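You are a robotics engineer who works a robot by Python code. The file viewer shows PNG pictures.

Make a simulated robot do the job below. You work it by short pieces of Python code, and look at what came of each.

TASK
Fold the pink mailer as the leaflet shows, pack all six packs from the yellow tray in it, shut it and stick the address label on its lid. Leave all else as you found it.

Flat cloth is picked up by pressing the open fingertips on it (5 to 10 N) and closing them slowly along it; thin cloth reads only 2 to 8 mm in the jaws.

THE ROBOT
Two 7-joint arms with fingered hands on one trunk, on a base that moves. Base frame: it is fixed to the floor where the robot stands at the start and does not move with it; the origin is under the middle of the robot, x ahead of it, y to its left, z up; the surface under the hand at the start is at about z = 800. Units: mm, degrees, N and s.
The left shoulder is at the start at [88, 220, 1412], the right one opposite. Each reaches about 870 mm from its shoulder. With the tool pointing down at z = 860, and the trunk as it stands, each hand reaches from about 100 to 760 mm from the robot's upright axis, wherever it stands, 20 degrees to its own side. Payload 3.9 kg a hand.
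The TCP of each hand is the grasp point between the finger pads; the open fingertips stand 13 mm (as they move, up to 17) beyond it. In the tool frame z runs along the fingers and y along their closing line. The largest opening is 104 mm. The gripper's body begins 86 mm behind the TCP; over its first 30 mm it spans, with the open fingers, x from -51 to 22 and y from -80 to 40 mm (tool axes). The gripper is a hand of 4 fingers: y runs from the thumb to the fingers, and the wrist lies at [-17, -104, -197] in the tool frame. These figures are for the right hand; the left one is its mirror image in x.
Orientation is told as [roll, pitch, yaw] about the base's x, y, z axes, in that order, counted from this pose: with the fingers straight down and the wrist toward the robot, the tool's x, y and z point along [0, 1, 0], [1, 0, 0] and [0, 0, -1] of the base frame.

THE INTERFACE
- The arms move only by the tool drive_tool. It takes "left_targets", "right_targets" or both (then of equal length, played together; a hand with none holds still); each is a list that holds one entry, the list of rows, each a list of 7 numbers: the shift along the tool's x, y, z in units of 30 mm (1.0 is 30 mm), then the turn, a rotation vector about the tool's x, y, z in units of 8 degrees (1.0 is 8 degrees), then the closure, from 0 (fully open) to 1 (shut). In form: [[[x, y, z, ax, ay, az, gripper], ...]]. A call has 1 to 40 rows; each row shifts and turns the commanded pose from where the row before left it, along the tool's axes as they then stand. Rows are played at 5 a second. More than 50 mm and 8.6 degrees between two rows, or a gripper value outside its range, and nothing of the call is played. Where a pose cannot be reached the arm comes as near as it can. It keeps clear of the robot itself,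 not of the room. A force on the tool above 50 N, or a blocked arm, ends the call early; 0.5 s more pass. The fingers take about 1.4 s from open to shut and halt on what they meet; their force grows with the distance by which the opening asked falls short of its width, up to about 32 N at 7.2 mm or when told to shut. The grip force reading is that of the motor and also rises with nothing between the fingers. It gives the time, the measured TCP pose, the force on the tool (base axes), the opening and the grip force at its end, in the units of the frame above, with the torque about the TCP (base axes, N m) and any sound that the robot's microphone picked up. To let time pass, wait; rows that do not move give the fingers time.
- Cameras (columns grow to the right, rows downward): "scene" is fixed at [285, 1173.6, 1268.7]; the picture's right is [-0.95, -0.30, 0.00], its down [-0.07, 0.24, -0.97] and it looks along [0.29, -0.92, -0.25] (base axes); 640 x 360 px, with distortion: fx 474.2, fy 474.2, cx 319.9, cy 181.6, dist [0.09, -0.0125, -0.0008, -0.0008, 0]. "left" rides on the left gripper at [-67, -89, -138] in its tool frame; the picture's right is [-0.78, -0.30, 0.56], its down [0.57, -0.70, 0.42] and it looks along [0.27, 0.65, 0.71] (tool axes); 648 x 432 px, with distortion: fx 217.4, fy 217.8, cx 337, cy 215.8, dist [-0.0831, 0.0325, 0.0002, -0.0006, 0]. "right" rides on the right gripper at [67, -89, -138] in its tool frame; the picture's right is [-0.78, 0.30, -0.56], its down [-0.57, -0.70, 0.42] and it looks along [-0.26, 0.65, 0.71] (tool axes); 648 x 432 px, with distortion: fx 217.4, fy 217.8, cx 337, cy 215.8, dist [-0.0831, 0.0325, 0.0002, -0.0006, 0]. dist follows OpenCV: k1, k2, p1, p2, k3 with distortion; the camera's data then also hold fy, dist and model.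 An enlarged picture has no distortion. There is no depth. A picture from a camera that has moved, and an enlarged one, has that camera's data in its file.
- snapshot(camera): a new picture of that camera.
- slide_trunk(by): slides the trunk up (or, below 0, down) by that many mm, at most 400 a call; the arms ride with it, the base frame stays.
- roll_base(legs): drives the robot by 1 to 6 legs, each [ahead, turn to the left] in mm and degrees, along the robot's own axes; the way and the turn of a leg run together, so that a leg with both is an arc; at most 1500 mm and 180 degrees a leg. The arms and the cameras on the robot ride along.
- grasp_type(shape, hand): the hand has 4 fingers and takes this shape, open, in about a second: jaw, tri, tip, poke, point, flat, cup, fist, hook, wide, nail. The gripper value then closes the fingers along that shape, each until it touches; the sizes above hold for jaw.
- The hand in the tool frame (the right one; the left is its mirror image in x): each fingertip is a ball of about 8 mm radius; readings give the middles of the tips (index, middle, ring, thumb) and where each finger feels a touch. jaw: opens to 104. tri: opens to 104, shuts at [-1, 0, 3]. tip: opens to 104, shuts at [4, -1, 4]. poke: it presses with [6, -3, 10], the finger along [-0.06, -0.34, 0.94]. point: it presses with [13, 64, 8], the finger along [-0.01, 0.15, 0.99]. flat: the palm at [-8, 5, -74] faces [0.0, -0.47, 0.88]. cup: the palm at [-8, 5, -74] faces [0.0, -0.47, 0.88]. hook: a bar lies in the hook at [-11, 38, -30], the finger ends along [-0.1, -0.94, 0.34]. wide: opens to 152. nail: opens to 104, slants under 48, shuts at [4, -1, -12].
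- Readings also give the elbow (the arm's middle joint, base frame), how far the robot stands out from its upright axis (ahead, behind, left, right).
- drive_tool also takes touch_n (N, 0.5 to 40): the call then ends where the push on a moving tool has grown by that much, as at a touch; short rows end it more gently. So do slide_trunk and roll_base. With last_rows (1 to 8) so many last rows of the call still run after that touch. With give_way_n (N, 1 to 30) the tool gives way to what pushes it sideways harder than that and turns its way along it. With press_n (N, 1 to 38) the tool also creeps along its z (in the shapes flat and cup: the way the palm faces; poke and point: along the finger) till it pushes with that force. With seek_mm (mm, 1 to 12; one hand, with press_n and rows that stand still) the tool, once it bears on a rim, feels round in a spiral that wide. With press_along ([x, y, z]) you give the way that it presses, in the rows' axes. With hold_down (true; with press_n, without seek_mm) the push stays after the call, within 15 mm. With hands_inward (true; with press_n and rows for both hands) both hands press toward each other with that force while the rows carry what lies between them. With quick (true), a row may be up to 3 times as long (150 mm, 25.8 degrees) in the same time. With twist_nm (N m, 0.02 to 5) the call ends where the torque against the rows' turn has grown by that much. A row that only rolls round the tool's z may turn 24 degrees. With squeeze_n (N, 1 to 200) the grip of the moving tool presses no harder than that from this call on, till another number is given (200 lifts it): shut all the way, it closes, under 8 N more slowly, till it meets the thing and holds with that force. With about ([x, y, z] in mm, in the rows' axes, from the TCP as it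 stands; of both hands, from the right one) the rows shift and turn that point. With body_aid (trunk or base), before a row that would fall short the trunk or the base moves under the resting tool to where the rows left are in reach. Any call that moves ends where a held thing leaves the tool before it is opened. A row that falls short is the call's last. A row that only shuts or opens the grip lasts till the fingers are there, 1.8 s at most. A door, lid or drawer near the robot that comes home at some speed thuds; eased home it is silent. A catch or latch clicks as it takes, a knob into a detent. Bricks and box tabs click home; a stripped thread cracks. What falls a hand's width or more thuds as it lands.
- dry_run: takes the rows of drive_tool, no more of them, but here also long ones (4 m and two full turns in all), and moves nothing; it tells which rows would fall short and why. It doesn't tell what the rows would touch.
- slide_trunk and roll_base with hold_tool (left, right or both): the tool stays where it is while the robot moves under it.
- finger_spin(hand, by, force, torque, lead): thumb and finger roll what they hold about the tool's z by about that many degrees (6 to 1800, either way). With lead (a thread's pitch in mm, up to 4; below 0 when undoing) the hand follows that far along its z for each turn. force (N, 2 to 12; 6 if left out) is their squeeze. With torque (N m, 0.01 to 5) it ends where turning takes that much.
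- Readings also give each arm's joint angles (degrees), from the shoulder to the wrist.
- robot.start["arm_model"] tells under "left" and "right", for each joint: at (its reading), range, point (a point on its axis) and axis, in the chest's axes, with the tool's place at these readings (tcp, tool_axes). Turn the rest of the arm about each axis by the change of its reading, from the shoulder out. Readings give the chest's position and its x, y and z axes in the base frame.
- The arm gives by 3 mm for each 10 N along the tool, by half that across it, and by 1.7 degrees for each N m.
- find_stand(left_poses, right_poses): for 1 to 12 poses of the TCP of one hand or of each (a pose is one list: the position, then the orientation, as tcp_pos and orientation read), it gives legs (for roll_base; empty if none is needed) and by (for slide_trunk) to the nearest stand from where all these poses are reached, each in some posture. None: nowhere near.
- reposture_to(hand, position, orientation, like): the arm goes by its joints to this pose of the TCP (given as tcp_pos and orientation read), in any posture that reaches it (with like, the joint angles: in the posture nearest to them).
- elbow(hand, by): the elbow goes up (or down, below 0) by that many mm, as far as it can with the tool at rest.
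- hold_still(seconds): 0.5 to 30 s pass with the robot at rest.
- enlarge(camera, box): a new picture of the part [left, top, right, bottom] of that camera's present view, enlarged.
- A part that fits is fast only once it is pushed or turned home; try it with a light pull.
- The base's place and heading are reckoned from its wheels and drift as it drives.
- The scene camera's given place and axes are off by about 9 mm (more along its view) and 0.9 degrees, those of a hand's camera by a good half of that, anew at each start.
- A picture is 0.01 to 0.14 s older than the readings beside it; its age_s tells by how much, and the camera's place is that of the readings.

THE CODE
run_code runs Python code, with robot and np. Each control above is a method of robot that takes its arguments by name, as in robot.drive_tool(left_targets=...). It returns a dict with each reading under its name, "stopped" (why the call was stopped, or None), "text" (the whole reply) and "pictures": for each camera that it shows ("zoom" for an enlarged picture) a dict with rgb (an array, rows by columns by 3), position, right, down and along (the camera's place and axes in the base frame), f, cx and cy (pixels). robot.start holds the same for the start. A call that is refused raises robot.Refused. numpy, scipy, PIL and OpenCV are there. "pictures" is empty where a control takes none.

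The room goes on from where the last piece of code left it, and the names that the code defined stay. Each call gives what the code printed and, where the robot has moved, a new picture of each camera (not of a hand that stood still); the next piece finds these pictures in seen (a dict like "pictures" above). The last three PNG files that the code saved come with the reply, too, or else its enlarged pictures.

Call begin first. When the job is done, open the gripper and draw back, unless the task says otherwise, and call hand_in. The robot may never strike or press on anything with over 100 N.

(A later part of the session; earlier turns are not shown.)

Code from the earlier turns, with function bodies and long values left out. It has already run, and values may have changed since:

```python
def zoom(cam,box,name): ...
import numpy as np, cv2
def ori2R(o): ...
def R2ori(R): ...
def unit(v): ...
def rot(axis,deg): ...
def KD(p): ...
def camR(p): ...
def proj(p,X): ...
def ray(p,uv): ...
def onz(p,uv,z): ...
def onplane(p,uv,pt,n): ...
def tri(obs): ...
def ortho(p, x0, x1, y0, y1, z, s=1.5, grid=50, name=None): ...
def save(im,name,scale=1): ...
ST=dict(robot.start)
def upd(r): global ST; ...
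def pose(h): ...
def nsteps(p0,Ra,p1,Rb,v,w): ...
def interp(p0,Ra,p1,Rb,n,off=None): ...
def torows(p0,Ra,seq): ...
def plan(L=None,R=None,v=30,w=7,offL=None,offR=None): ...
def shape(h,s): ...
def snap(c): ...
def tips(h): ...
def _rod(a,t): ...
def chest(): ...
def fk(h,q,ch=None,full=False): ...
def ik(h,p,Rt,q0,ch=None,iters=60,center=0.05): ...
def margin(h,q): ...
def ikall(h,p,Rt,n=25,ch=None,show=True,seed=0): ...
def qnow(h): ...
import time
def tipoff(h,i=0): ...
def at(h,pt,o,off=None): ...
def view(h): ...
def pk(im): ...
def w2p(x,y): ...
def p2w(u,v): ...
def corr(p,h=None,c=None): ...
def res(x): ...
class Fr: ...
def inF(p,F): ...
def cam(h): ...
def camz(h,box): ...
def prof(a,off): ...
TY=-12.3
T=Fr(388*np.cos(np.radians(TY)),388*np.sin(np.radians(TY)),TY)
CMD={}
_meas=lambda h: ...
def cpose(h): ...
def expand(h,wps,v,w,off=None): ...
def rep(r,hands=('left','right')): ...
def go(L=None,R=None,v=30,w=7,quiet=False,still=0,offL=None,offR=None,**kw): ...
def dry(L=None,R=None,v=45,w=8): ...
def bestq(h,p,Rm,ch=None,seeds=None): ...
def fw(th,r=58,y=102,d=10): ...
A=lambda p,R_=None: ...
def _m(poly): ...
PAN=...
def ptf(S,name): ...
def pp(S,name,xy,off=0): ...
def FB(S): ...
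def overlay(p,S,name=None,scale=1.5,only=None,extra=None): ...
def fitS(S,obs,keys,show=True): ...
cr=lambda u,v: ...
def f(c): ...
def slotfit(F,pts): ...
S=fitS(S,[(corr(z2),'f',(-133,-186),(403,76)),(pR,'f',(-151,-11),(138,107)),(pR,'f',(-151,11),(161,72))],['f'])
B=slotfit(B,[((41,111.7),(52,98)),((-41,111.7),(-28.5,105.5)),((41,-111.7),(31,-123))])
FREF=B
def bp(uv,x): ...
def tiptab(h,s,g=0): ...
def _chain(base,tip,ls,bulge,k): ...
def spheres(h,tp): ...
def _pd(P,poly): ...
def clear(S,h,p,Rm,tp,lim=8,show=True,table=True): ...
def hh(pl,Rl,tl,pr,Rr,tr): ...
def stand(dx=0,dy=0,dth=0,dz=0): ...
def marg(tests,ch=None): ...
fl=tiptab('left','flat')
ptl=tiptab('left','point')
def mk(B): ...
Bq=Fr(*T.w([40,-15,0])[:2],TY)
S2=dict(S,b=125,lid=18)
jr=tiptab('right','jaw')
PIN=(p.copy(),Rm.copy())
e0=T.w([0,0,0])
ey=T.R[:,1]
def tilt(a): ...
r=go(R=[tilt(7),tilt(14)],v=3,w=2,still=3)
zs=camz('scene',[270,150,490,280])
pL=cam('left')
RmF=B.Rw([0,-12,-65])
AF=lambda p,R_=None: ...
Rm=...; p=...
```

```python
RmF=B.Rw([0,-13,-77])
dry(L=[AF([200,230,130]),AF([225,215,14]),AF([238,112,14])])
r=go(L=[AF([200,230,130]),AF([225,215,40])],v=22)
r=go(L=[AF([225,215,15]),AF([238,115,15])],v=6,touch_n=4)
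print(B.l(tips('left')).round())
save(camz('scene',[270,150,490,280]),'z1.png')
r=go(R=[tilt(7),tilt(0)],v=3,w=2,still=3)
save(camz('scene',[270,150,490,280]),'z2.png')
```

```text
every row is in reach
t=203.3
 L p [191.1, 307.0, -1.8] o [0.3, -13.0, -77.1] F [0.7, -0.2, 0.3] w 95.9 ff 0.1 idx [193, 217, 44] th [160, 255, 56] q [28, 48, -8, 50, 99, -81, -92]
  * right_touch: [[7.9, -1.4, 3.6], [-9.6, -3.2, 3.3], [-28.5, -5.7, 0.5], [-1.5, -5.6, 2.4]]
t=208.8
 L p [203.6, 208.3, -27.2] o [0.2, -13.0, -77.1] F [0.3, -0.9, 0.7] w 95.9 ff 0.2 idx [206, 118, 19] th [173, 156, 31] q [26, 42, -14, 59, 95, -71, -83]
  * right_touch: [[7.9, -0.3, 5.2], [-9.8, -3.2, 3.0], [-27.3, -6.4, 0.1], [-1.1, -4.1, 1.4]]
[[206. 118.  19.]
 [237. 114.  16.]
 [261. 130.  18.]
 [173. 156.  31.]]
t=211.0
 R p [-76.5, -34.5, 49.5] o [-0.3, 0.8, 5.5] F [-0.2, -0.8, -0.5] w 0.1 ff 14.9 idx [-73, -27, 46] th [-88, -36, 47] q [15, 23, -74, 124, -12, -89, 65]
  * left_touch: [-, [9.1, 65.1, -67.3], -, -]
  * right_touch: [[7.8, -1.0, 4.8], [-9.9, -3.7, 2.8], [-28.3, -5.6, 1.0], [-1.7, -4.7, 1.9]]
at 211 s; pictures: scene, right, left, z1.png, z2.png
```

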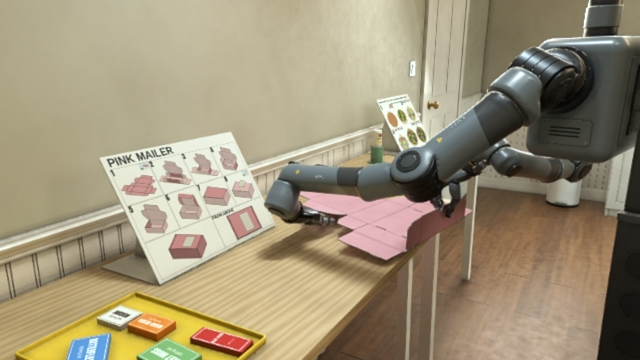

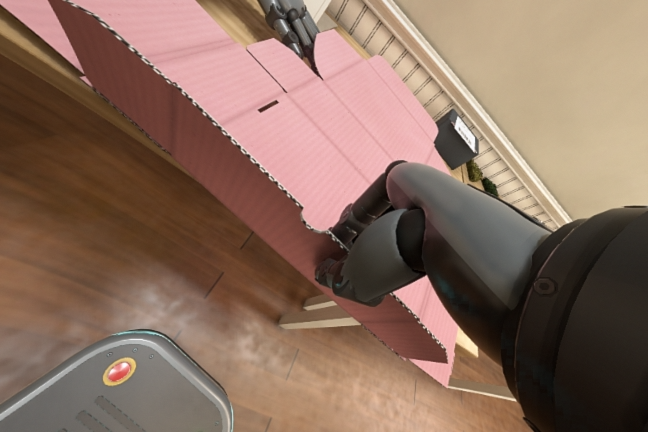

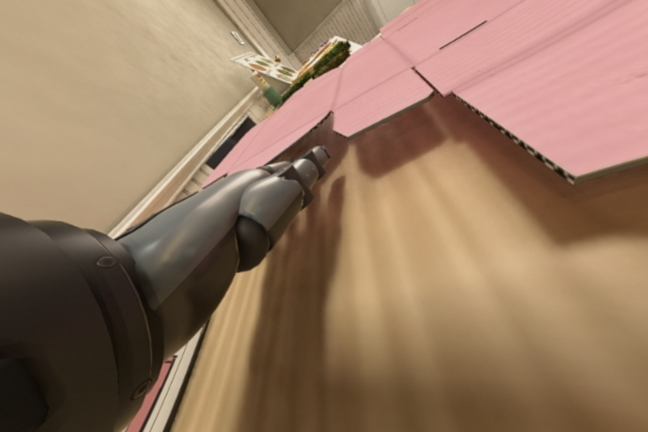

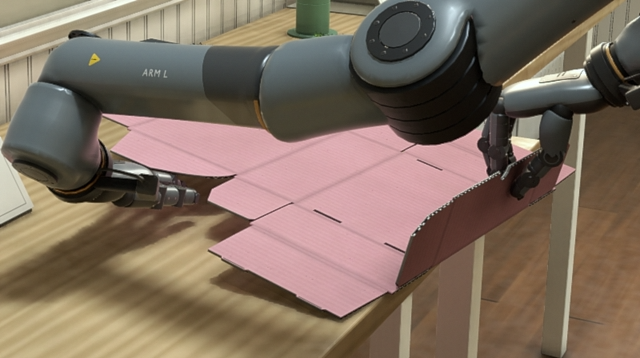

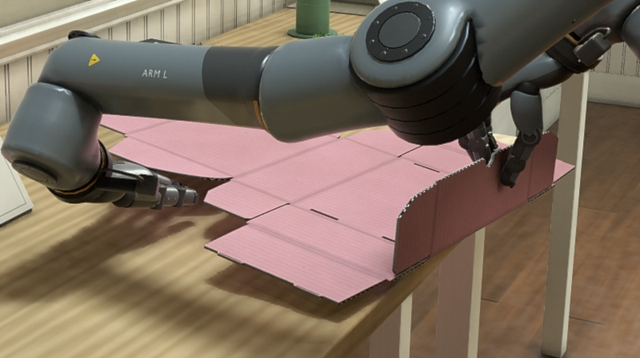

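```python
r=go(R=[(None,None,0.85),(None,None,0.6)],still=2,quiet=True,squeeze_n=200)
p,Rm=pose('right')
r=go(R=[(p+[0,0,65],None)],v=15,quiet=True); CMD.pop('right',None)
Rh=B.Rw([0,0,68]); Rh=rot(Rh[:,0],-1.0)@Rh
r=go(R=[(B.w([8,-30,115]),Rh,0),(B.w([8,-30,50]),None)],v=20,still=1)
save(camz('scene',[270,150,490,280]),'z1.png')
r=go(R=[(B.w([8,-30,17]),None)],v=3,touch_n=9)
r=go(R=[(None,None)],still=6,press_n=18,hold_down=True)
pR=cam('right'); overlay(pR,S,'z2.png');
```

```text
t=218.4
 R p [7.1, -31.4, 51.2] o [-0.5, -1.2, 67.8] F [-0.1, -0.9, -0.5] w 101.1 ff 0.1 idx [19, 28, 50] th [-16, -86, 49] q [33, 32, -60, 114, 47, -60, -5]
  * left_touch: [-, [9.4, 67.7, -63.8], -, -]
t=221.0
 R p [7.5, -32.3, 19.4] o [-0.3, -1.3, 67.6] F [0.7, -1.1, 3.1] w 101.2 ff 0.0 idx [19, 27, 18] th [-16, -87, 17] q [31, 32, -61, 111, 46, -56, -7]
  * left_touch: [-, [8.1, 68.5, -64.4], -, -]
  * right_touch: [-, [-15.1, 64.2, 10.9], -, -]
  !! right off by 3.4 mm 0.6 deg [-0.5 -2.3  2.4]
t=222.9
 R p [7.6, -31.4, 12.8] o [-0.9, -2.3, 67.7] F [-0.8, -3.7, 17.7] w 97.2 ff 0.1 idx [19, 28, 12] th [-15, -88, 10] q [30, 31, -62, 110, 45, -54, -8]
  * left_touch: [-, [8.3, 70.0, -63.8], -, -]
  * right_touch: [-, [-8.1, 62.5, 11.6], -, [-0.5, -60.8, 7.4]]
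  !! right off by 4.4 mm 1.6 deg [-0.4 -1.4 -4.2]
at 223 s; pictures: scene, right, z1.png, z2.png
```

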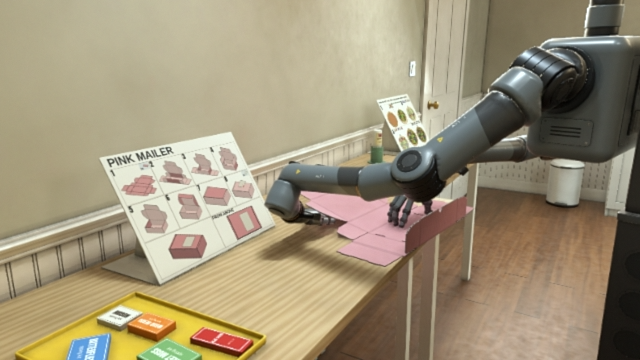

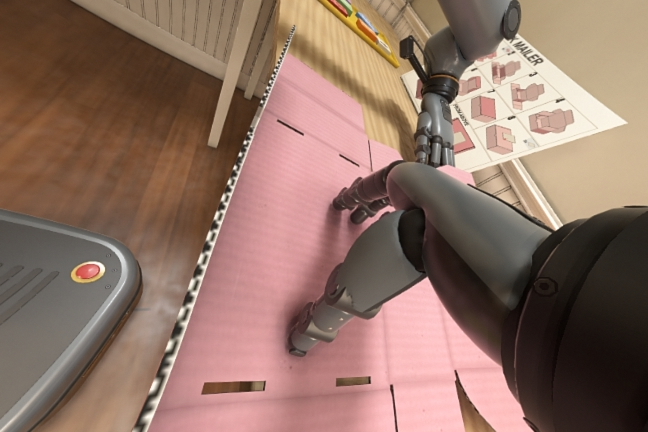

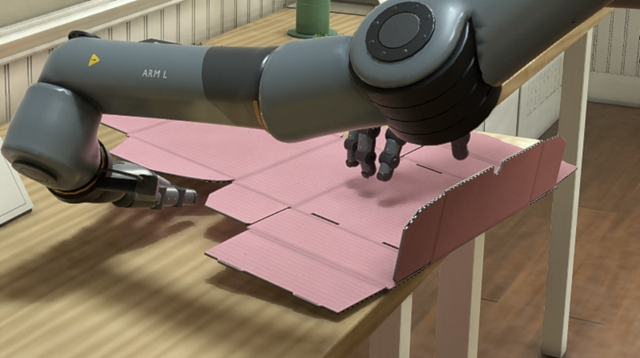

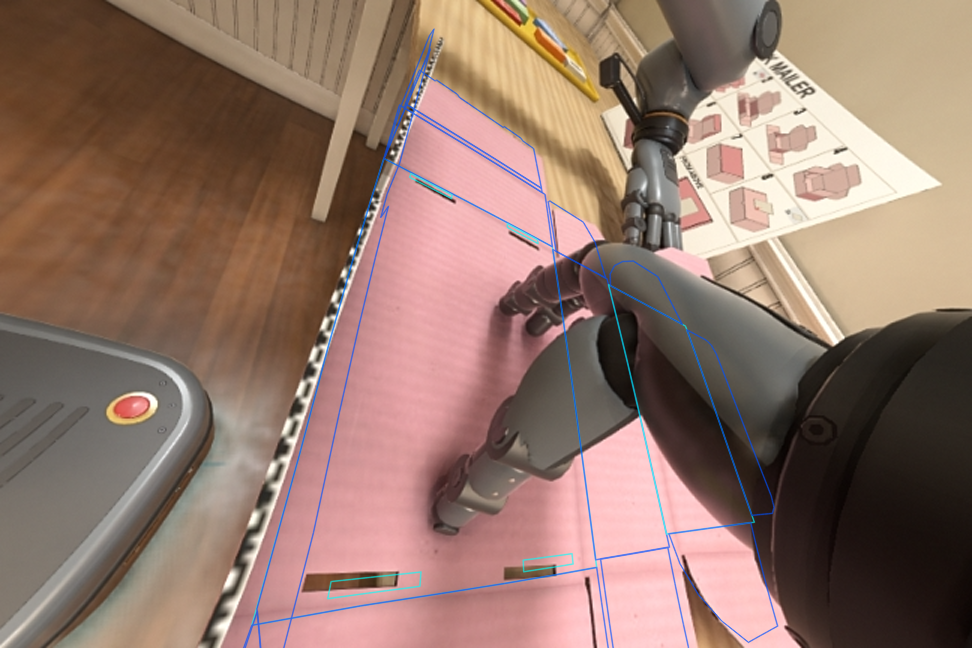

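```python
def setB(S_):
    global S,B,FREF
    S=S_; B=FB(S); FREF=B
u=lambda a,b,s=1.5:np.array([(a+.5)/s-.5,(b+.5)/s-.5])
setB(fitS(S,[(pR,'base',(-41,111.7),u(435,189),1.5),(pR,'base',(41,111.7),u(523,238),1.5),(pR,'base',(-41,-111.7),u(351,580),1.5),(pR,'base',(41,-111.7),u(530,572),1.5)],['x','y','yaw']))
print(B.l(tips('left')).round(), B.l(tips('right')).round())
p0,R0_=cpose('left'); hp=B.w([76,0,1.5]); hy=-B.R[:,1]
tip0=B.l(p0+R0_@fl[1]); print(tip0)
def lift(a,dy=0,k=0.6,dr=0):
    v=tip0-[76,0,1.5]; v[0]+=dr; t=rot([0,-1,0],a)@v+[76,dy,1.5]
    return at('left',B.w(t),rot(hy,a*k)@R0_,fl[1])
path=[lift(12,-10),lift(25,-25,dr=-10),lift(45,-35,dr=-20),lift(62,-35,dr=-25)]
dry(L=path)
for p,Rm in path: print(hh(p,Rm,fl,*pose('right'),ST['right_fingertips']),clear(dict(S,b=90),'left',p,Rm,fl,lim=10,show=False))
for wp in path[:3]: r=go(L=[wp],v=7,w=2.5,still=2)
save(camz('scene',[250,90,500,280]),'z1.png')
```

```text
{'x': 416.0, 'y': -115.8, 'yaw': -21.1} res mm [1.9 1.9 1.2 1.7]
[[206. 132.  14.]
 [235. 129.  14.]
 [258. 146.  17.]
 [168. 167.  30.]] [[ 22.  30.  12.]
 [ 42.  23.  11.]
 [ 65.  16.  15.]
 [ -6. -88.  10.]]
[234.67795704 129.68018311  15.        ]
every row is in reach
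(155, 'idxT', 'ring2') {}
(132, 'idxT', 'ring2') {}
(106, 'idxT', 'ring1') {}
(91, 'idxT', 'mid1') {'lid': (4, 'idx1'), 'lfL': (-12, 'idx0')}
t=227.1
 L p [195.1, 209.9, 1.6] o [7.2, -14.7, -75.4] F [0.0, 3.5, -2.8] w 0.0 ff 0.0 idx [199, 123, 43] th [160, 156, 56] q [19, 44, -11, 74, 95, -66, -81]
  * left_touch: [[-20.8, 96.6, -27.5], [8.6, 79.3, -58.6], -, -]
  * right_touch: [-, [-7.8, 62.8, 12.1], -, [0.1, -63.5, 5.2]]
t=229.1
 L p [179.3, 195.1, 27.3] o [15.2, -17.1, -77.5] F [1.6, 2.9, -2.1] w 0.0 ff 0.1 idx [176, 105, 76] th [138, 142, 76] q [9, 46, -7, 88, 94, -60, -80]
  * left_touch: [[-20.5, 91.1, -42.0], -, -, [-43.2, 62.1, -50.3]]
  * right_touch: [-, [-7.9, 62.9, 11.8], -, [0.4, -65.2, 5.6]]
  !! left off by 3.1 mm 0.4 deg [ 0.3 -0.4  3. ]
t=231.3
 L p [148.9, 186.5, 55.5] o [27.6, -18.9, -81.4] F [2.2, 6.2, -2.0] w 95.8 ff 0.1 idx [133, 96, 106] th [95, 133, 92] q [-3, 47, -2, 104, 93, -51, -85]
  * left_touch: [[-23.6, 90.1, -49.5], -, -, [-52.4, 59.7, -47.4]]
  * right_touch: [-, [-7.7, 62.4, 12.0], -, [-0.1, -65.6, 4.6]]
  !! left off by 3.3 mm 0.2 deg [-1.   0.9  3. ]
at 231 s; pictures: scene, left, z1.png
```

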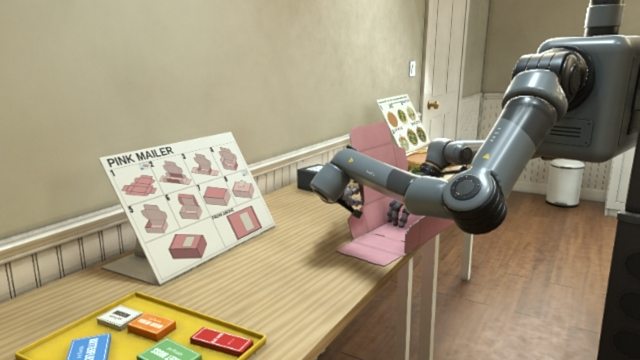

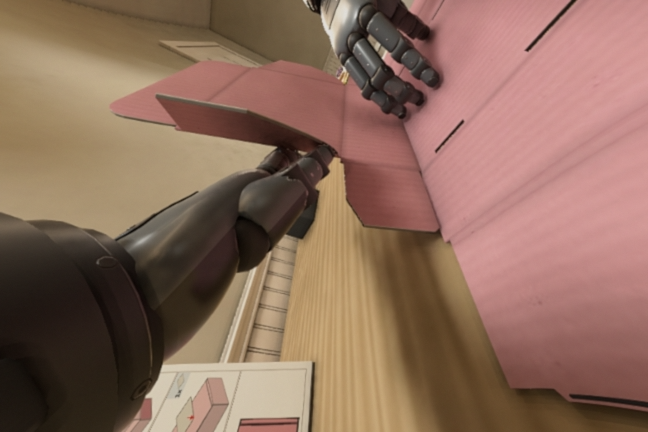

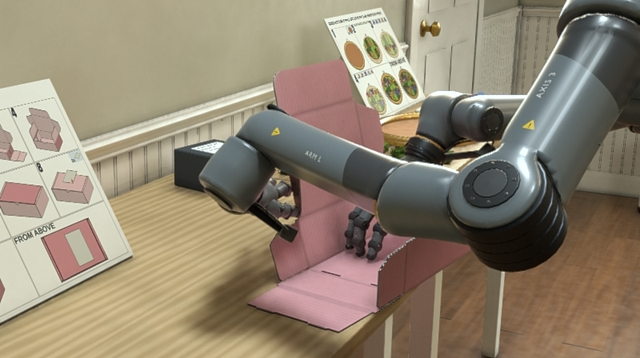

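```python
r=go(L=[lift(30,-15,dr=-10),lift(18,10,dr=-5)],v=7,w=2.5)
r=go(L=[lift(14,100,dr=-5)],v=10,w=3)
p,Rm=pose('left')
r=go(L=[(B.w([130,330,110]),B.Rw([0,-5,-70]))],v=20,still=2)
pL=cam('left'); zs=camz('scene',[250,90,500,280])
overlay(pL,dict(S,b=35),'z1.png');overlay(zs,dict(S,b=35),'z2.png');
```

```text
t=237.1
 L p [189.6, 230.1, 12.8] o [11.1, -15.8, -76.3] F [0.5, -0.5, 0.4] w 0.0 ff 0.1 idx [189, 141, 60] th [152, 176, 64] q [15, 46, -8, 77, 97, -66, -84]
  * right_touch: [-, [-8.6, 63.0, 11.4], -, [0.7, -64.9, 6.0]]
t=239.5
 L p [190.8, 319.6, 5.7] o [8.4, -15.1, -75.8] F [0.1, 0.1, 0.1] w 0.0 ff 0.1 idx [192, 230, 53] th [156, 266, 59] q [24, 48, -5, 55, 100, -77, -96]
  * right_touch: [-, [-7.9, 62.8, 12.0], -, [0.8, -65.6, 4.7]]
  !! left off by 3.2 mm 0.1 deg [ 0.8 -1.   2.9]
t=241.6
 L p [129.7, 328.2, 112.6] o [0.4, -4.9, -70.2] F [-0.3, -0.7, 1.0] w 0.0 ff 0.1 idx [145, 234, 147] th [109, 266, 164] q [8, 65, 0, 88, 102, -78, -66]
  * right_touch: [-, [-8.4, 62.9, 11.7], -, [0.4, -64.7, 5.4]]
  !! left off by 3.2 mm 0.4 deg [-0.3 -1.8  2.6]
at 242 s; pictures: scene, left, z1.png, z2.png
```

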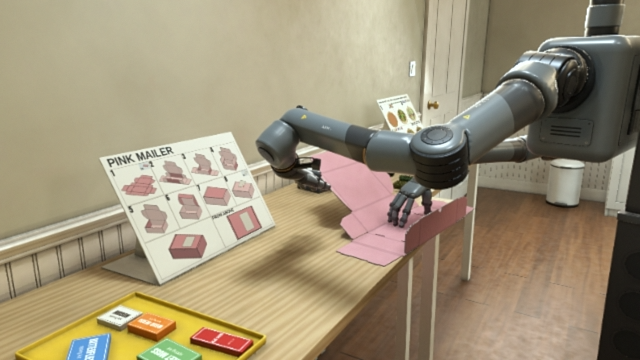

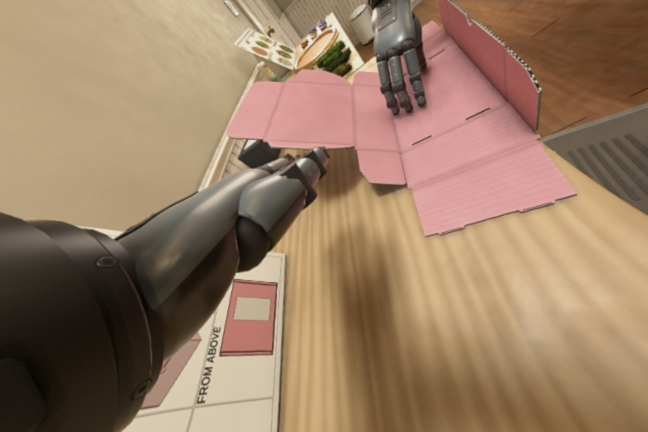

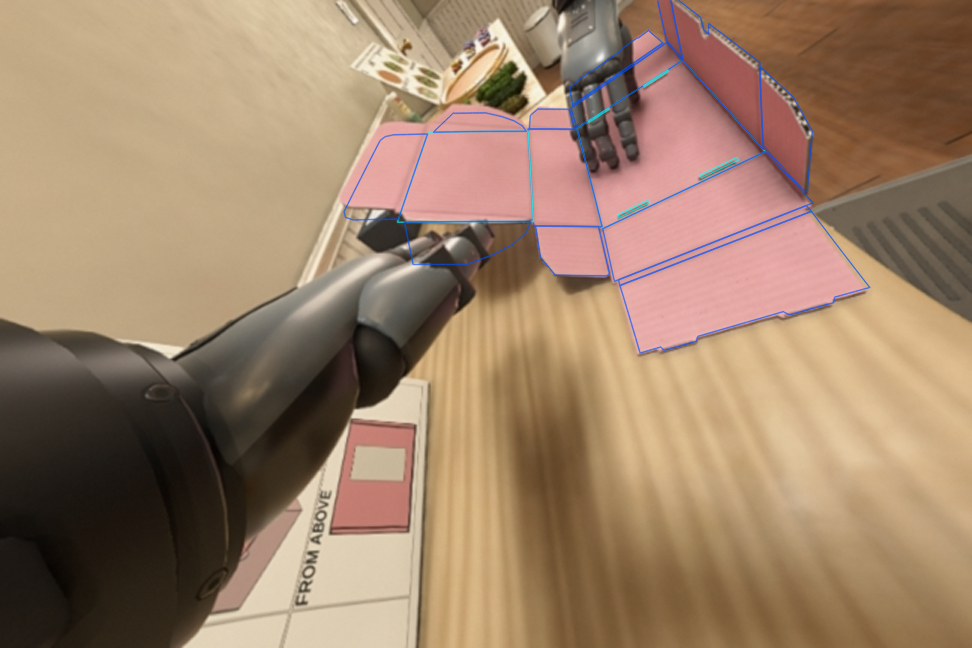

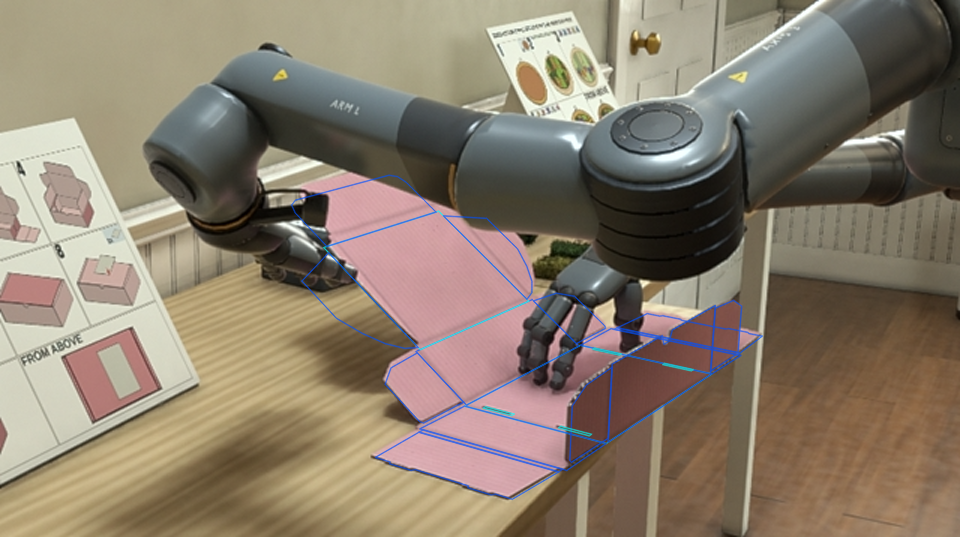

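```python
S.update(b=35,lid=2,lfL=30)
res_=[]
for th,lid in((35,2),(60,10),(88,15)):
    S2=dict(S,b=th,lid=lid); best=[]
    for roll in(0,15,30,45):
      for pit in(-15,-25,-35,-45):
        for yaw in(-80,-90,-100,-110):
            Rm=B.R@rot([0,-1,0],roll)@ori2R([0,pit,yaw]); p,_=at('left',B.w(pp(S2,'lid',(205,88),-10.5)),Rm,ptl[0])
            nm,C,rr=spheres('left',ptl); W=B.l(p+C@Rm.T); keep=np.array([n not in('idxT','idx2') for n in nm]); d=(W[:,2]-rr).min()-8
            for n in('lid','lfL','eBL','b','tuck','sL','inL'):
                Rp,t=ptf(S2,n); d=min(d,(_pd((W-t)@Rp,PAN[n][3])-rr)[keep].min())
            best.append((round(d,1),roll,pit,yaw))
    best.sort(reverse=True); print(th,best[:10])
```

```text
35 [(np.float64(-7.2), 45, -25, -80), (np.float64(-7.6), 45, -15, -80), (np.float64(-8.0), 30, -15, -110), (np.float64(-8.2), 15, -15, -110), (np.float64(-8.5), 30, -15, -100), (np.float64(-8.8), 15, -45, -100), (np.float64(-8.9), 15, -45, -110), (np.float64(-9.1), 30, -25, -110), (np.float64(-9.2), 15, -35, -80), (np.float64(-9.4), 45, -35, -80)]
60 [(np.float64(-0.7), 0, -45, -110), (np.float64(-2.9), 0, -35, -110), (np.float64(-3.6), 0, -45, -100), (np.float64(-5.8), 15, -45, -110), (np.float64(-5.9), 0, -35, -100), (np.float64(-6.4), 0, -25, -110), (np.float64(-6.6), 0, -45, -90), (np.float64(-8.3), 15, -45, -100), (np.float64(-8.7), 45, -45, -100), (np.float64(-8.7), 0, -35, -90)]
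88 [(np.float64(9.9), 0, -45, -110), (np.float64(9.4), 0, -35, -110), (np.float64(8.6), 0, -25, -110), (np.float64(7.5), 0, -15, -110), (np.float64(6.9), 0, -35, -100), (np.float64(6.9), 0, -45, -100), (np.float64(6.8), 0, -25, -100), (np.float64(6.4), 0, -15, -100), (np.float64(5.3), 15, -45, -110), (np.float64(5.3), 0, -15, -90)]
at 242 s; pictures: none, as the robot has not moved
```

```python
def liftoff(h,dz=40,v=15,g=None):
    p,Rm=pose(h); CMD.pop(h,None)
    r=go(**{h[0].upper():[(p+[0,0,dz],None,g)]},v=v,quiet=2,still=1); CMD.pop(h,None); return r
liftoff('right',110)
r=go(R=[(B.w([-77,-35,125]),B.Rw([0,0,0]),0.45),(B.w([-77,-35,48]),None)],v=20,still=1)
r=go(R=[(None,None,1.0)],still=3,squeeze_n=28,quiet=True)
Bt=Fr(*T.w([88,-15,0])[:2],TY)
p,Rm=cpose('right'); pl=B.l(p); Rl=B.R.T@Rm
r=go(R=[(Bt.w(pl+[0,0,1]),rot([0,0,1],2)@Bt.R@Rl)],v=5,w=1.2,still=2)
r=go(R=[(None,None,0.85),(None,None,0.6)],still=2,quiet=True,squeeze_n=200)
liftoff('right',70)
S.update(x=Bt.o[0],y=Bt.o[1],yaw=Bt.yaw); setB(S)
pL=cam('left');pR=cam('right');overlay(pL,S,'z1.png');overlay(pR,S,'z2.png');
```

```text
t=248.9
 R p [-77.6, -35.3, 48.3] o [0.1, 0.1, -0.1] F [1.0, 0.5, -0.4] w 57.0 ff 0.1 idx [-42, -25, 43] th [-115, -35, 46] q [14, 20, -75, 122, -17, -94, 73]
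t=254.2
 R p [-28.2, -31.2, 48.7] o [0.1, 0.0, 10.8] F [0.3, 0.1, -0.5] w 0.0 ff 27.8 idx [-24, -23, 44] th [-36, -32, 46] q [20, 22, -70, 119, -6, -85, 63]
  * right_touch: [[7.6, 0.8, 4.0], [-10.8, -0.5, 3.5], [-29.3, -2.9, 0.1], [-1.4, -2.3, 2.0]]
at 258 s; pictures: scene, right, z1.png, z2.png
```

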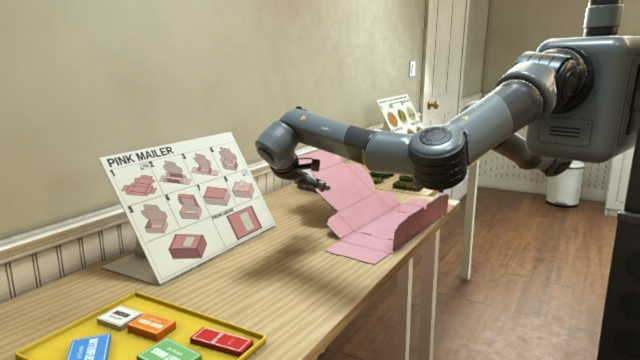

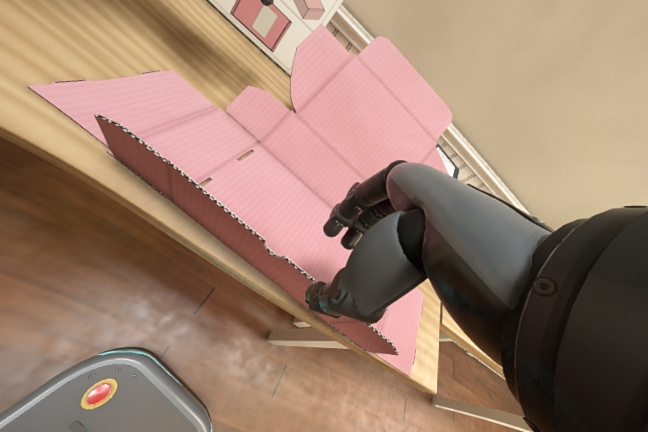

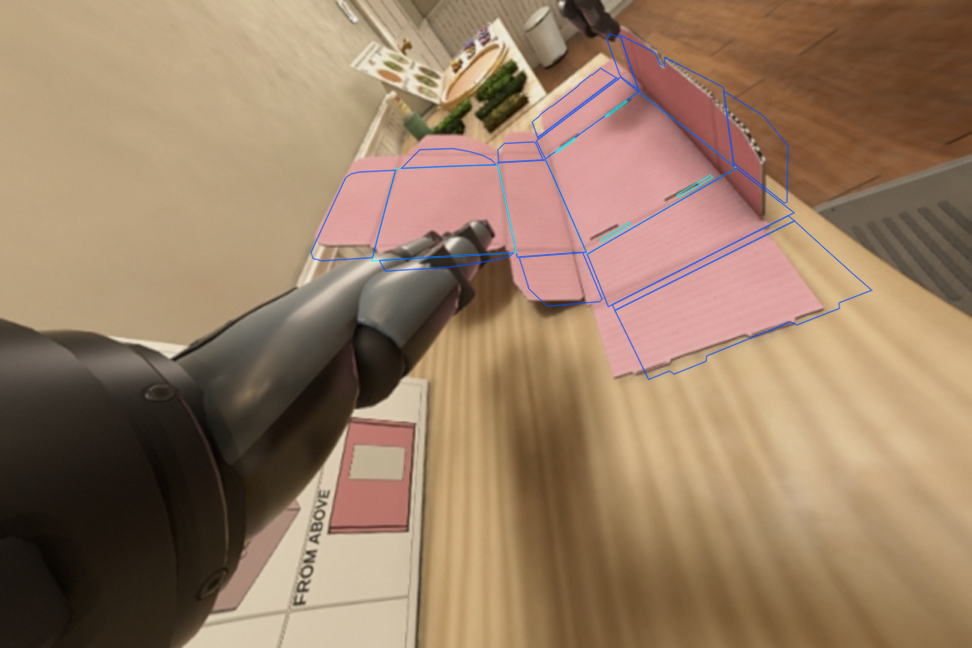

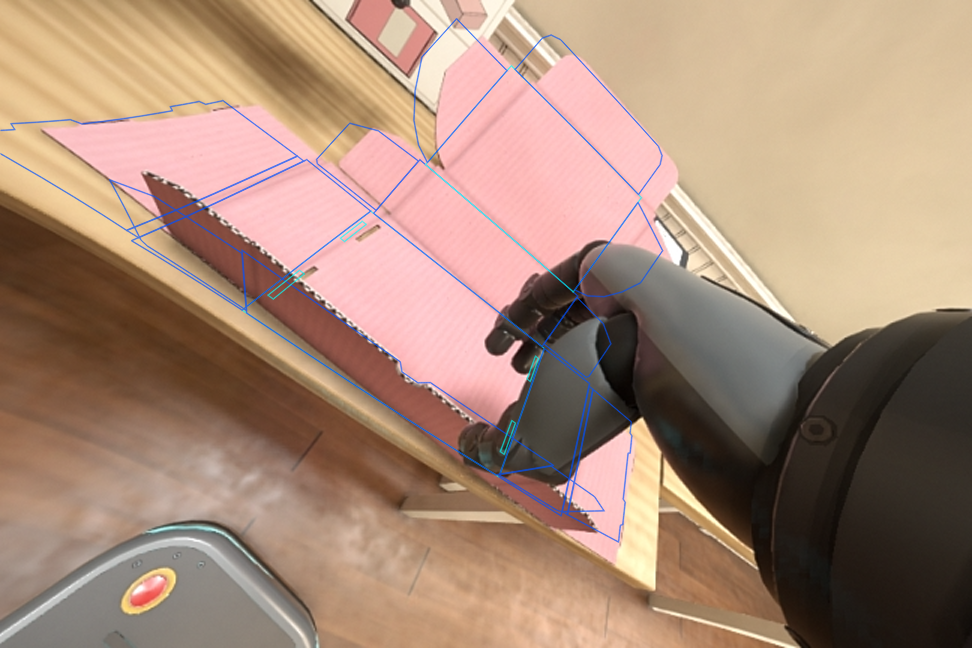

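```python
lib8=r'''
from scipy.optimize import minimize
def masks(p):
    f=cv2.GaussianBlur(p['rgb'].astype(np.float32),(0,0),0.7)+1; r_,g_,b_=f[...,0],f[...,1],f[...,2]
    rg=np.log(r_/g_); bg=np.log(b_/g_)
    pink=((bg>-0.13)&(rg>0.17)&(r_>70))|((rg>0.5)&(bg>-0.22)&(r_>60))
    bgd=((bg<-0.17)&(rg<0.42)&(r_>70))|((bg<-0.06)&(rg<0.15)&(r_>130))|((bg<-0.25)&(r_>60))
    bgd&=~pink
    hm=np.zeros(pink.shape,np.uint8)
    for h in('left','right'):
        nm,C,rr=spheres(h,ST[h+'_fingertips']); pos,Rm=pose(h); W=pos+C@Rm.T; d=np.linalg.norm(W-p['position'],axis=1); uv=proj(p,W)
        al=(W-p['position'])@np.array(p['along'])
        for n,a,b,c,e in zip(nm,uv,rr,d,al):
            if c>b+25 and e>0.35*c and np.abs(a).max()<3000: cv2.circle(hm,(int(a[0]),int(a[1])),int(p['f']*b/e*1.1),1,-1)
    return pink&(hm==0),bgd&(hm==0)
def _dense(poly):
    P=np.array(poly+[poly[0]],float); return np.concatenate([np.linspace(P[i],P[i+1],max(2,int(np.linalg.norm(P[i+1]-P[i])/30)+2))[:-1] for i in range(len(P)-1)])
_DP={n:_dense(PAN[n][3]) for n in PAN}
def render(p,S):
    m=np.zeros(p['rgb'].shape[:2],np.uint8); F=FB(S)
    for n in PAN:
        X=F.w(pp(S,n,_DP[n])); d=X-p['position']; ok=(d@np.array(p['along']))>0.25*np.linalg.norm(d,axis=1)
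        if ok.sum()<3: continue
        cv2.fillPoly(m,[np.round(np.clip(proj(p,X[ok]),-3000,3000)*16).astype(np.int32)],255,cv2.LINE_AA,4)
    return m
def silfit(S,pics,keys,step=None,show=True):
    M=[masks(p) for p in pics]; Wt=[(b.astype(np.float32)-a.astype(np.float32)) for a,b in M]
    sc=np.array([{'x':6,'y':6,'yaw':2}.get(k,6) for k in keys],float); x0=np.array([S.get(k,0) for k in keys],float)
    def f(z):
        S2=dict(S); S2.update(zip(keys,x0+z*sc)); return sum(float(np.dot(render(p,S2).ravel().astype(np.float32),w.ravel())) for p,w in zip(pics,Wt))/255+3*(z*z).sum()
    z=np.zeros(len(keys))
    for s0 in(1.5,0.5):
        z=minimize(f,z,method='Nelder-Mead',options=dict(initial_simplex=np.vstack([z,z+s0*np.eye(len(z))]),xatol=0.03,fatol=2,maxfev=90*len(z))).x
    S2=dict(S); S2.update(zip(keys,map(float,x0+z*sc)))
    if show: print({k:round(S2[k],1) for k in keys})
    return S2
'''
open('lib8.py','w').write(lib8); exec(lib8)
t=time.time(); zs=camz('scene',[250,90,500,280])
S2=silfit(dict(S,yaw=S['yaw']-4),[pL,pR,zs],['x','y','yaw']); S2=silfit(S2,[pL,pR,zs],['x','y','yaw','b','lid','lfL','f']); print(time.time()-t)
setB(S2)
save(np.vstack([np.hstack([overlay(p,S,scale=1),np.dstack([m*np.uint8(255) for m in (*masks(p),masks(p)[0])])]) for p in(pL,pR)]),'z1.png')
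```

```text
{'x': 462.3, 'y': -122.4, 'yaw': -17.1}
{'x': 462.9, 'y': -122.0, 'yaw': -17.1, 'b': 35.4, 'lid': 2.6, 'lfL': 33.5, 'f': 87.8}
12.913450717926025
at 258 s; pictures: z1.png
```

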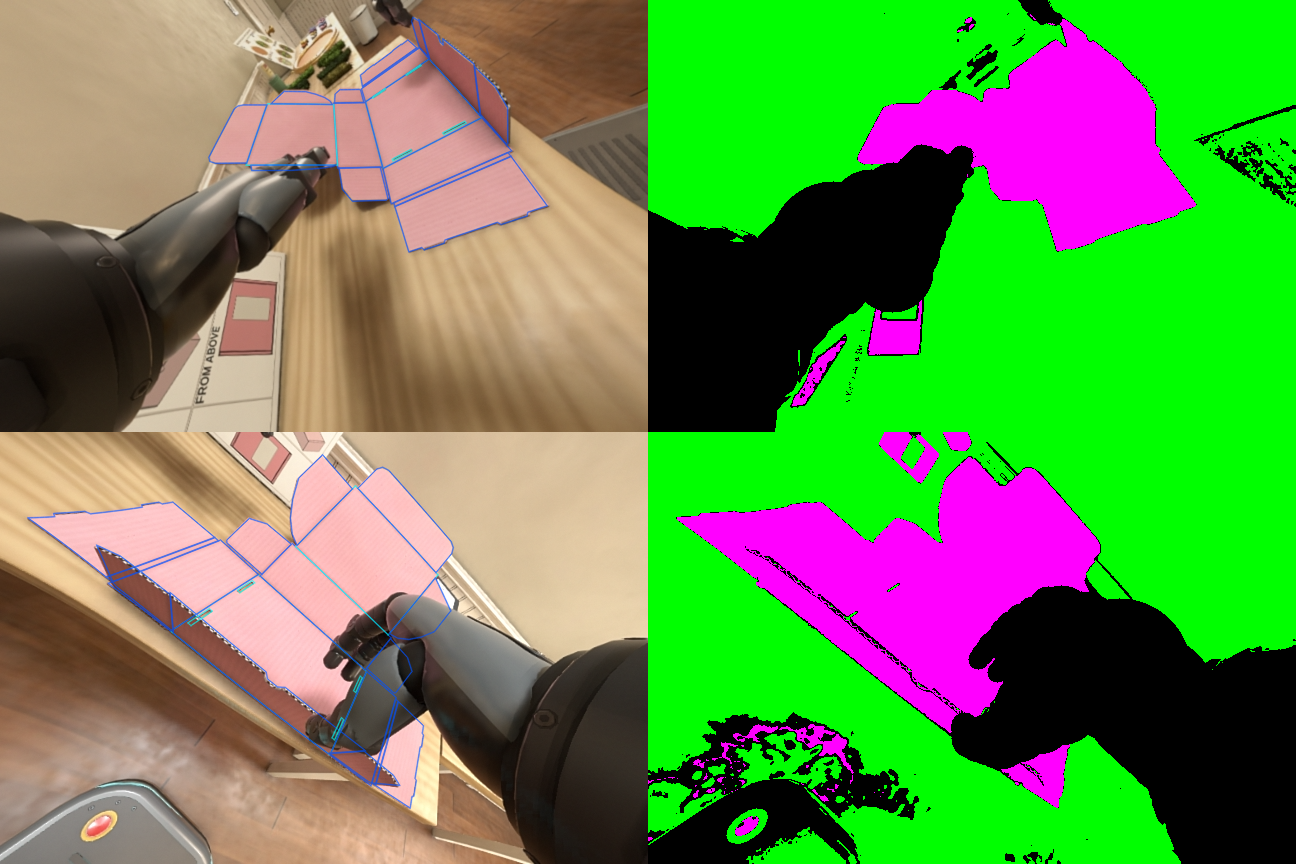

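```python
def track(h,path,q0=None,ch=None,show=True):
    q=qnow(h) if q0 is None else np.array(q0,float); p0,Ra=fk(h,q,ch); out=[]
    for wp in path:
        p1,Rb=wp[:2]
        for p,Rm in interp(p0,Ra,p1,Rb,nsteps(p0,Ra,p1,Rb,50,12)): q,e,a=ik(h,p,Rm,q,ch,iters=16,center=0.03)
        p0,Ra=p1,Rb; out.append((q,e,a))
        if show: print('  q',np.round(q).astype(int),'marg %d err %.0f %.0f'%(margin(h,q),e,a),'elbow',np.round(B.l(fk(h,q,ch,True)[2][3])))
    return out
def lidpush(th,fx=250,y=55,pit=-27,yaw=-88,lag=0):
    ld=2+min(1,(th-35)/35)*35*(fx-150)/(fx-76) if th>35 else 2
    S2=dict(S,b=th,lid=ld); Rm=B.R@rot([0,-1,0],th+ld-lag)@ori2R([0,pit,yaw])
    return (*at('left',B.w(pp(S2,'lid',(fx,y),-10.5)),Rm,fl[1]),S2)
P=[lidpush(25,y=150),lidpush(25),lidpush(35),lidpush(60),lidpush(80),lidpush(100,230),lidpush(125,215)]
track('left',P)
for p,Rm,S2 in P: print(np.round(B.l(p+Rm@fl[1])),np.round(T.l(p+Rm@[17,-104,-197])),end=''); clear(dict(S2,b=max(35,S2['b'])),'left',p,Rm,fl)
clear(P[-1][2],'right',B.w([5,-238,15]),B.Rw([0,0,8]),jr,lim=25)
track('right',[(B.w([-60,-200,130]),B.Rw([0,0,8])),(B.w([5,-238,15]),B.Rw([0,0,8]))]);
```

```text
q [  39   36   10   34   93  -86 -127] marg 28 err 44 1 elbow [-140.  285.  272.]
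  q [  42   28    7   34   90  -79 -125] marg 31 err 18 0 elbow [-128.  246.  266.]
  q [  36   29    9   45   91  -78 -128] marg 37 err 0 0 elbow [-149.  258.  246.]
  q [  11   21   19   87   97  -72 -150] marg 22 err 0 0 elbow [-263.  267.  170.]
  q [   3    8   29  101  100  -80 -172] marg 0 err 1 2 elbow [-319.  221.  143.]
  q [   6   -9   44  103   96  -99 -172] marg 0 err 15 22 elbow [-325.  143.  140.]
  q [   9  -17   58   99   99 -115 -172] marg 0 err 27 47 elbow [-322.  104.  148.]
[237. 150.  69.] [330. 378. 122.]    {}
[237.  55.  69.] [322. 283. 122.]    {'lid': (6, 'idx1'), 'lfL': (6, 'idx1')}
[223.  55.  96.] [299. 285. 143.]    {'lid': (-10, 'idx1'), 'lfL': (-12, 'idx0')}
[147.  55. 160.] [202. 293. 171.]    {'lid': (-10, 'idx1'), 'lfL': (-12, 'idx0')}
[ 78.  55. 174.] [135. 298. 157.]    {'lid': (-10, 'idx1'), 'lfL': (-12, 'idx0')}
[ 32.  55. 149.] [ 97. 302. 114.]    {'lid': (-10, 'idx1'), 'lfL': (-12, 'idx0')}
[-12.  55. 109.] [ 71. 304.  57.]    {'b': (4, 'thT'), 'lid': (-10, 'idx1'), 'lfL': (-12, 'idx0'), 'eBL': (7, 'thT'), 'TABLE': (5, 'wrist')}
    {'lfR': (20, 'cam'), 'eBR': (21, 'idx2'), 'sR': (17, 'idxT'), 'brR': (11, 'idxT'), 'inR': (0, 'midT'), 'TABLE': (2, 'midT')}
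  q [ 12  44 -43 139  15 -83  45] marg 5 err 0 0 elbow [-402. -456.  212.]
  q [ 13  42 -46 115  14 -61  41] marg 29 err 0 0 elbow [-396. -448.  207.]
at 258 s; pictures: none, as the robot has not moved
```

```python
def lp(th,fx,y,pit,yaw,off=-10.5,ld=None):
    if ld is None: ld=2+min(1,max(0,th-35)/35)*35*(fx-150)/(fx-76)
    S2=dict(S,b=th,lid=ld)
    return (*at('left',B.w(pp(S2,'lid',(fx,y),off)),B.Rw([0,pit,yaw]),ptl[0]),S2)
P=[lp(35,305,190,-25,-75,-40),lp(35,305,88,-25,-80,-30),lp(35,305,88,-25,-80),lp(50,305,85,-25,-85),lp(70,300,80,-25,-95),lp(90,270,65,-25,-100),lp(110,240,55,-25,-100),lp(125,225,50,-25,-95)]
track('left',P)
for p,Rm,S2 in P: print(np.round(B.l(p+Rm@ptl[0])),np.round(T.l(p+Rm@[17,-104,-197])),end=''); clear(S2,'left',p,Rm,ptl)
```

```text
q [ 53  41   1  23  90 -87 -94] marg 20 err 47 1 elbow [-102.  278.  336.]
  q [ 57  34  -3  23  90 -84 -93] marg 20 err 28 1 elbow [-87. 238. 337.]
  q [ 58  34  -3  23  90 -85 -92] marg 20 err 14 0 elbow [-86. 240. 342.]
  q [ 40  41  -2  61  98 -89 -73] marg 26 err 0 0 elbow [-138.  300.  288.]
  q [ 25  51  -2  88 112 -89 -67] marg 26 err 0 0 elbow [-198.  362.  278.]
  q [ 16  53  -4  98 115 -86 -69] marg 28 err 0 0 elbow [-233.  379.  267.]
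  q [  7  52  -5 104 113 -81 -72] marg 33 err 0 0 elbow [-267.  387.  252.]
  q [ -1  51  -4 110 109 -74 -72] marg 34 err 0 0 elbow [-306.  392.  242.]
[284. 190. 105.] [377. 381. 212.]    {}
[278.  88. 113.] [383. 280. 220.]    {'tuck': (-6, 'idx1')}
[267.  88. 129.] [372. 281. 236.]    {'lid': (0, 'idx2'), 'tuck': (-10, 'idx2'), 'lfL': (4, 'thT')}
[205.  85. 190.] [331. 282. 297.]    {'lid': (2, 'idxT'), 'tuck': (-10, 'idx1')}
[ 98.  80. 221.] [263. 277. 328.]    {'lid': (0, 'idxT'), 'tuck': (0, 'idxT')}
[ 37.  65. 190.] [222. 260. 297.]    {'lid': (1, 'idxT'), 'lfL': (4, 'thT')}
[ -1.  55. 146.] [183. 253. 253.]    {'lid': (1, 'idxT'), 'lfL': (7, 'th2')}
[-22.  50. 114.] [142. 257. 221.]    {'lid': (0, 'idxT'), 'lfL': (4, 'th2')}
at 258 s; pictures: none, as the robot has not moved
```

```python
def hold(h,xy,yaw,F=15,g=0.0,hi=120,via=None):
    Rh=B.Rw([0,0,yaw]); Rh=rot(Rh[:,0],-0.6)@Rh; K=h[0].upper()
    r=go(**{K:(via or [])+[(B.w([*xy,hi]),Rh,g),(B.w([*xy,24]),None)]},v=22,still=1,quiet=True)
    if r['stopped'] or 'out of reach' in r['text']: raise Exception('hold failed')
    r=go(**{K:[(B.w([*xy,10]),None)]},v=2.5,touch_n=4,quiet=2)
    r=go(**{K:[(None,None)]},still=6,press_n=F,hold_down=True); return r
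hold('right',(5,-238),8,F=18,via=[(B.w([-75,-150,125]),None)])
shape('left','point')
P=[lp(35,298,200,-42,-65,-45),lp(35,298,88,-42,-70,-35),lp(35,298,88,-42,-72),lp(52,298,85,-38,-82),lp(70,296,80,-30,-95),lp(90,270,65,-25,-100),lp(110,240,55,-25,-100),lp(121,225,50,-25,-95)]
dry(L=[x[:2] for x in P])
r=go(L=[x[:2] for x in P[:2]],v=15)
save(camz('scene',[230,70,500,280]),'z1.png')
for x in P[2:5]: r=go(L=[x[:2]],v=8,w=3,still=2)
save(camz('scene',[230,70,500,280]),'z2.png')
```

```text
t=266.1
 R p [7.7, -237.3, 12.5] o [-0.3, -2.1, 8.3] F [-3.6, -2.0, 18.8] w 94.4 ff 0.0 idx [64, -216, 11] th [-53, -246, 10] q [11, 40, -45, 114, 11, -59, 40]
  * right_touch: [-, [-9.3, 62.1, 11.8], -, [0.1, -60.7, 6.8]]
  !! right off by 2.8 mm 1.3 deg [ 1.   0.1 -2.6]
left hand would fall short: row 1, 2, 3 (row 1: the arm is stretched; short by 50.0 mm and 10.0 degrees; another posture of the arm reaches the last pose; with body_aid the robot looks for a place from which the rows are in reach)
left fingertips at the last pose, as now bent (base frame): [[463.0, -71.0, 921.0], [518.0, 1.0, 942.0], [538.0, -2.0, 946.0], [473.0, -30.0, 932.0]]
t=270.1
 L p [227.5, 263.1, 72.1] o [0.9, -32.1, -67.8] F [0.5, 0.7, 0.8] w 95.9 ff 0.1 idx [235, 209, 106] th [215, 245, 110] q [46, 42, 7, 22, 97, -85, -98]
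  * left hand out of reach, approached as far as the arm can: row 10 (row 10: the arm is stretched; short by 7.0 mm and 1.0 degrees)
  * right_touch: [-, [-8.7, 62.7, 11.9], -, [4.1, -66.5, 8.8]]
  !! left off by 135.0 mm 10.3 deg [-44.4 127.1  10. ]
t=272.9
 L p [244.6, 189.0, 77.7] o [0.5, -38.1, -70.2] F [0.3, 1.5, -0.7] w 95.9 ff 0.1 idx [249, 138, 117] th [230, 175, 117] q [52, 36, 17, 16, 89, -85, -101]
  * left hand out of reach, approached as far as the arm can: row 11 (row 11: the arm is stretched; short by 8.0 mm and 1.0 degrees)
  * right_touch: [-, [-8.4, 63.6, 12.1], -, [4.0, -65.3, 7.8]]
  !! left off by 54.9 mm 4.4 deg [-14.2  52.8  -4. ]
t=276.9
 L p [198.3, 133.9, 150.4] o [-0.0, -38.0, -81.7] F [-0.2, -0.2, 0.1] w 0.0 ff 0.1 idx [192, 83, 190] th [181, 124, 189] q [34, 30, 16, 63, 93, -92, -76]
  * left_touch: [[-19.6, 65.3, -16.2], -, -, -]
  * right_touch: [-, [-8.9, 63.4, 12.1], -, [4.5, -64.8, 8.3]]
t=279.9
 L p [115.9, 131.6, 184.9] o [-0.3, -29.8, -94.7] F [-0.1, -0.3, -0.5] w 0.0 ff 0.0 idx [98, 79, 217] th [97, 120, 222] q [25, 34, 13, 85, 98, -101, -66]
  * left_touch: [[-20.1, 63.7, -13.8], -, -, -]
  * right_touch: [-, [-9.6, 63.2, 12.7], -, [3.1, -63.4, 7.7]]
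at 280 s; pictures: scene, right, left, z1.png, z2.png
```

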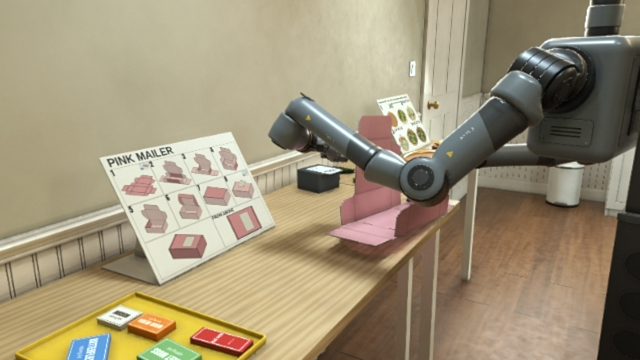

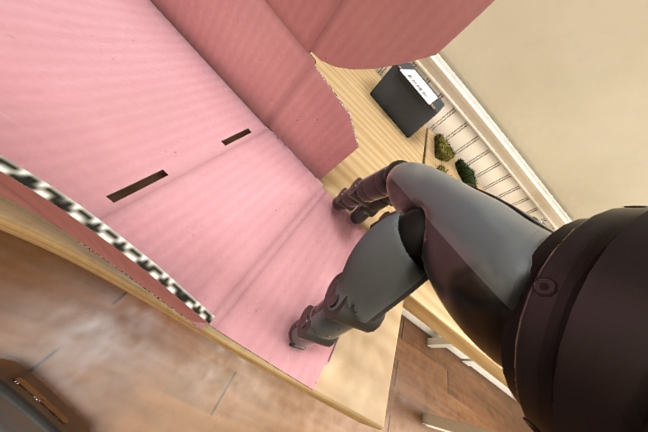

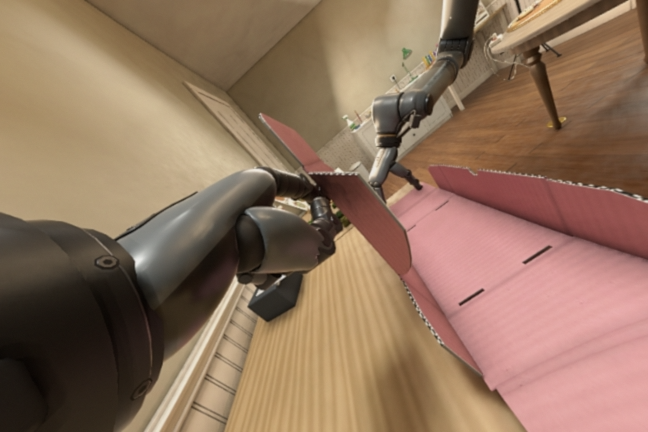

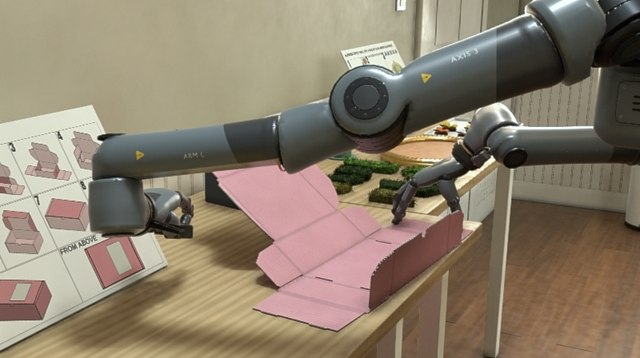

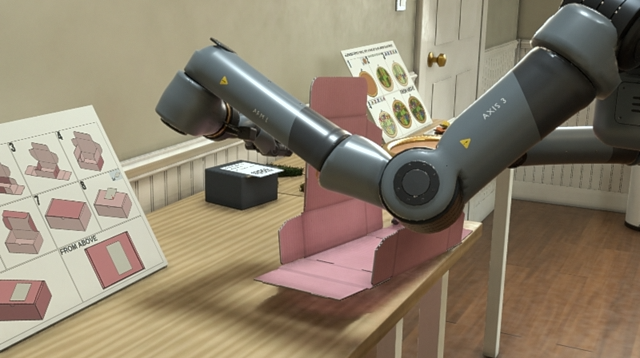

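```python
_dry=dry
def chk(L=None,R=None):
    hs={h:x for h,x in (('left',L),('right',R)) if x}
    rows={h:torows(*cpose(h),[(s[2],s[3],s[4]) for s in expand(h,x,45,8)]) for h,x in hs.items()}
    for h,x in rows.items():
        t=robot.dry_run(**{h+'_targets':[x]})['text']
        if not t.startswith('every'): raise Exception(t.split('\n')[0])
P=[lp(75,270,55,-28,-100),lp(90,255,45,-25,-100),lp(105,240,45,-25,-100)]
chk(L=[x[:2] for x in P])
for x in P: r=go(L=[x[:2]],v=7,w=3,still=2)
zs=camz('scene',[230,70,500,280]);pL=cam('left');pR=cam('right')
S2=silfit(P[-1][2],[pL,pR,zs],['x','y','yaw','b','lid'])
overlay(zs,S2,'z1.png');overlay(pL,S2,'z2.png');
```

```text
t=284.0
 L p [109.5, 106.0, 164.0] o [-0.1, -28.0, -99.8] F [1.2, 0.2, 1.3] w 96.0 ff 0.1 idx [87, 54, 194] th [90, 96, 202] q [26, 32, 8, 84, 97, -102, -69]
  * left_touch: [[-19.8, 64.5, 1.7], -, -, -]
  * right_touch: [-, [-9.2, 63.4, 11.3], -, [2.8, -62.2, 8.1]]
t=286.3
 L p [69.4, 97.2, 149.4] o [-0.4, -25.0, -99.8] F [1.1, 1.1, -0.6] w 0.2 ff 0.0 idx [47, 43, 177] th [50, 85, 187] q [18, 32, 7, 96, 96, -100, -65]
  * left_touch: [[-19.7, 64.8, 3.6], -, -, -]
  * right_touch: [-, [-9.5, 62.4, 11.6], -, [3.5, -62.4, 8.0]]
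t=288.0
 L p [35.2, 97.7, 124.6] o [-0.4, -25.1, -99.8] F [1.7, 0.1, 0.8] w 0.2 ff 0.1 idx [13, 44, 152] th [15, 86, 162] q [10, 31, 7, 102, 95, -98, -66]
  * left_touch: [[-17.5, 63.2, 4.2], -, -, -]
  * right_touch: [-, [-8.4, 62.8, 12.0], -, [2.4, -63.1, 8.4]]
{'x': 459.8, 'y': -124.0, 'yaw': -16.7, 'b': 112.8, 'lid': 6.2}
at 288 s; pictures: scene, left, z1.png, z2.png
```

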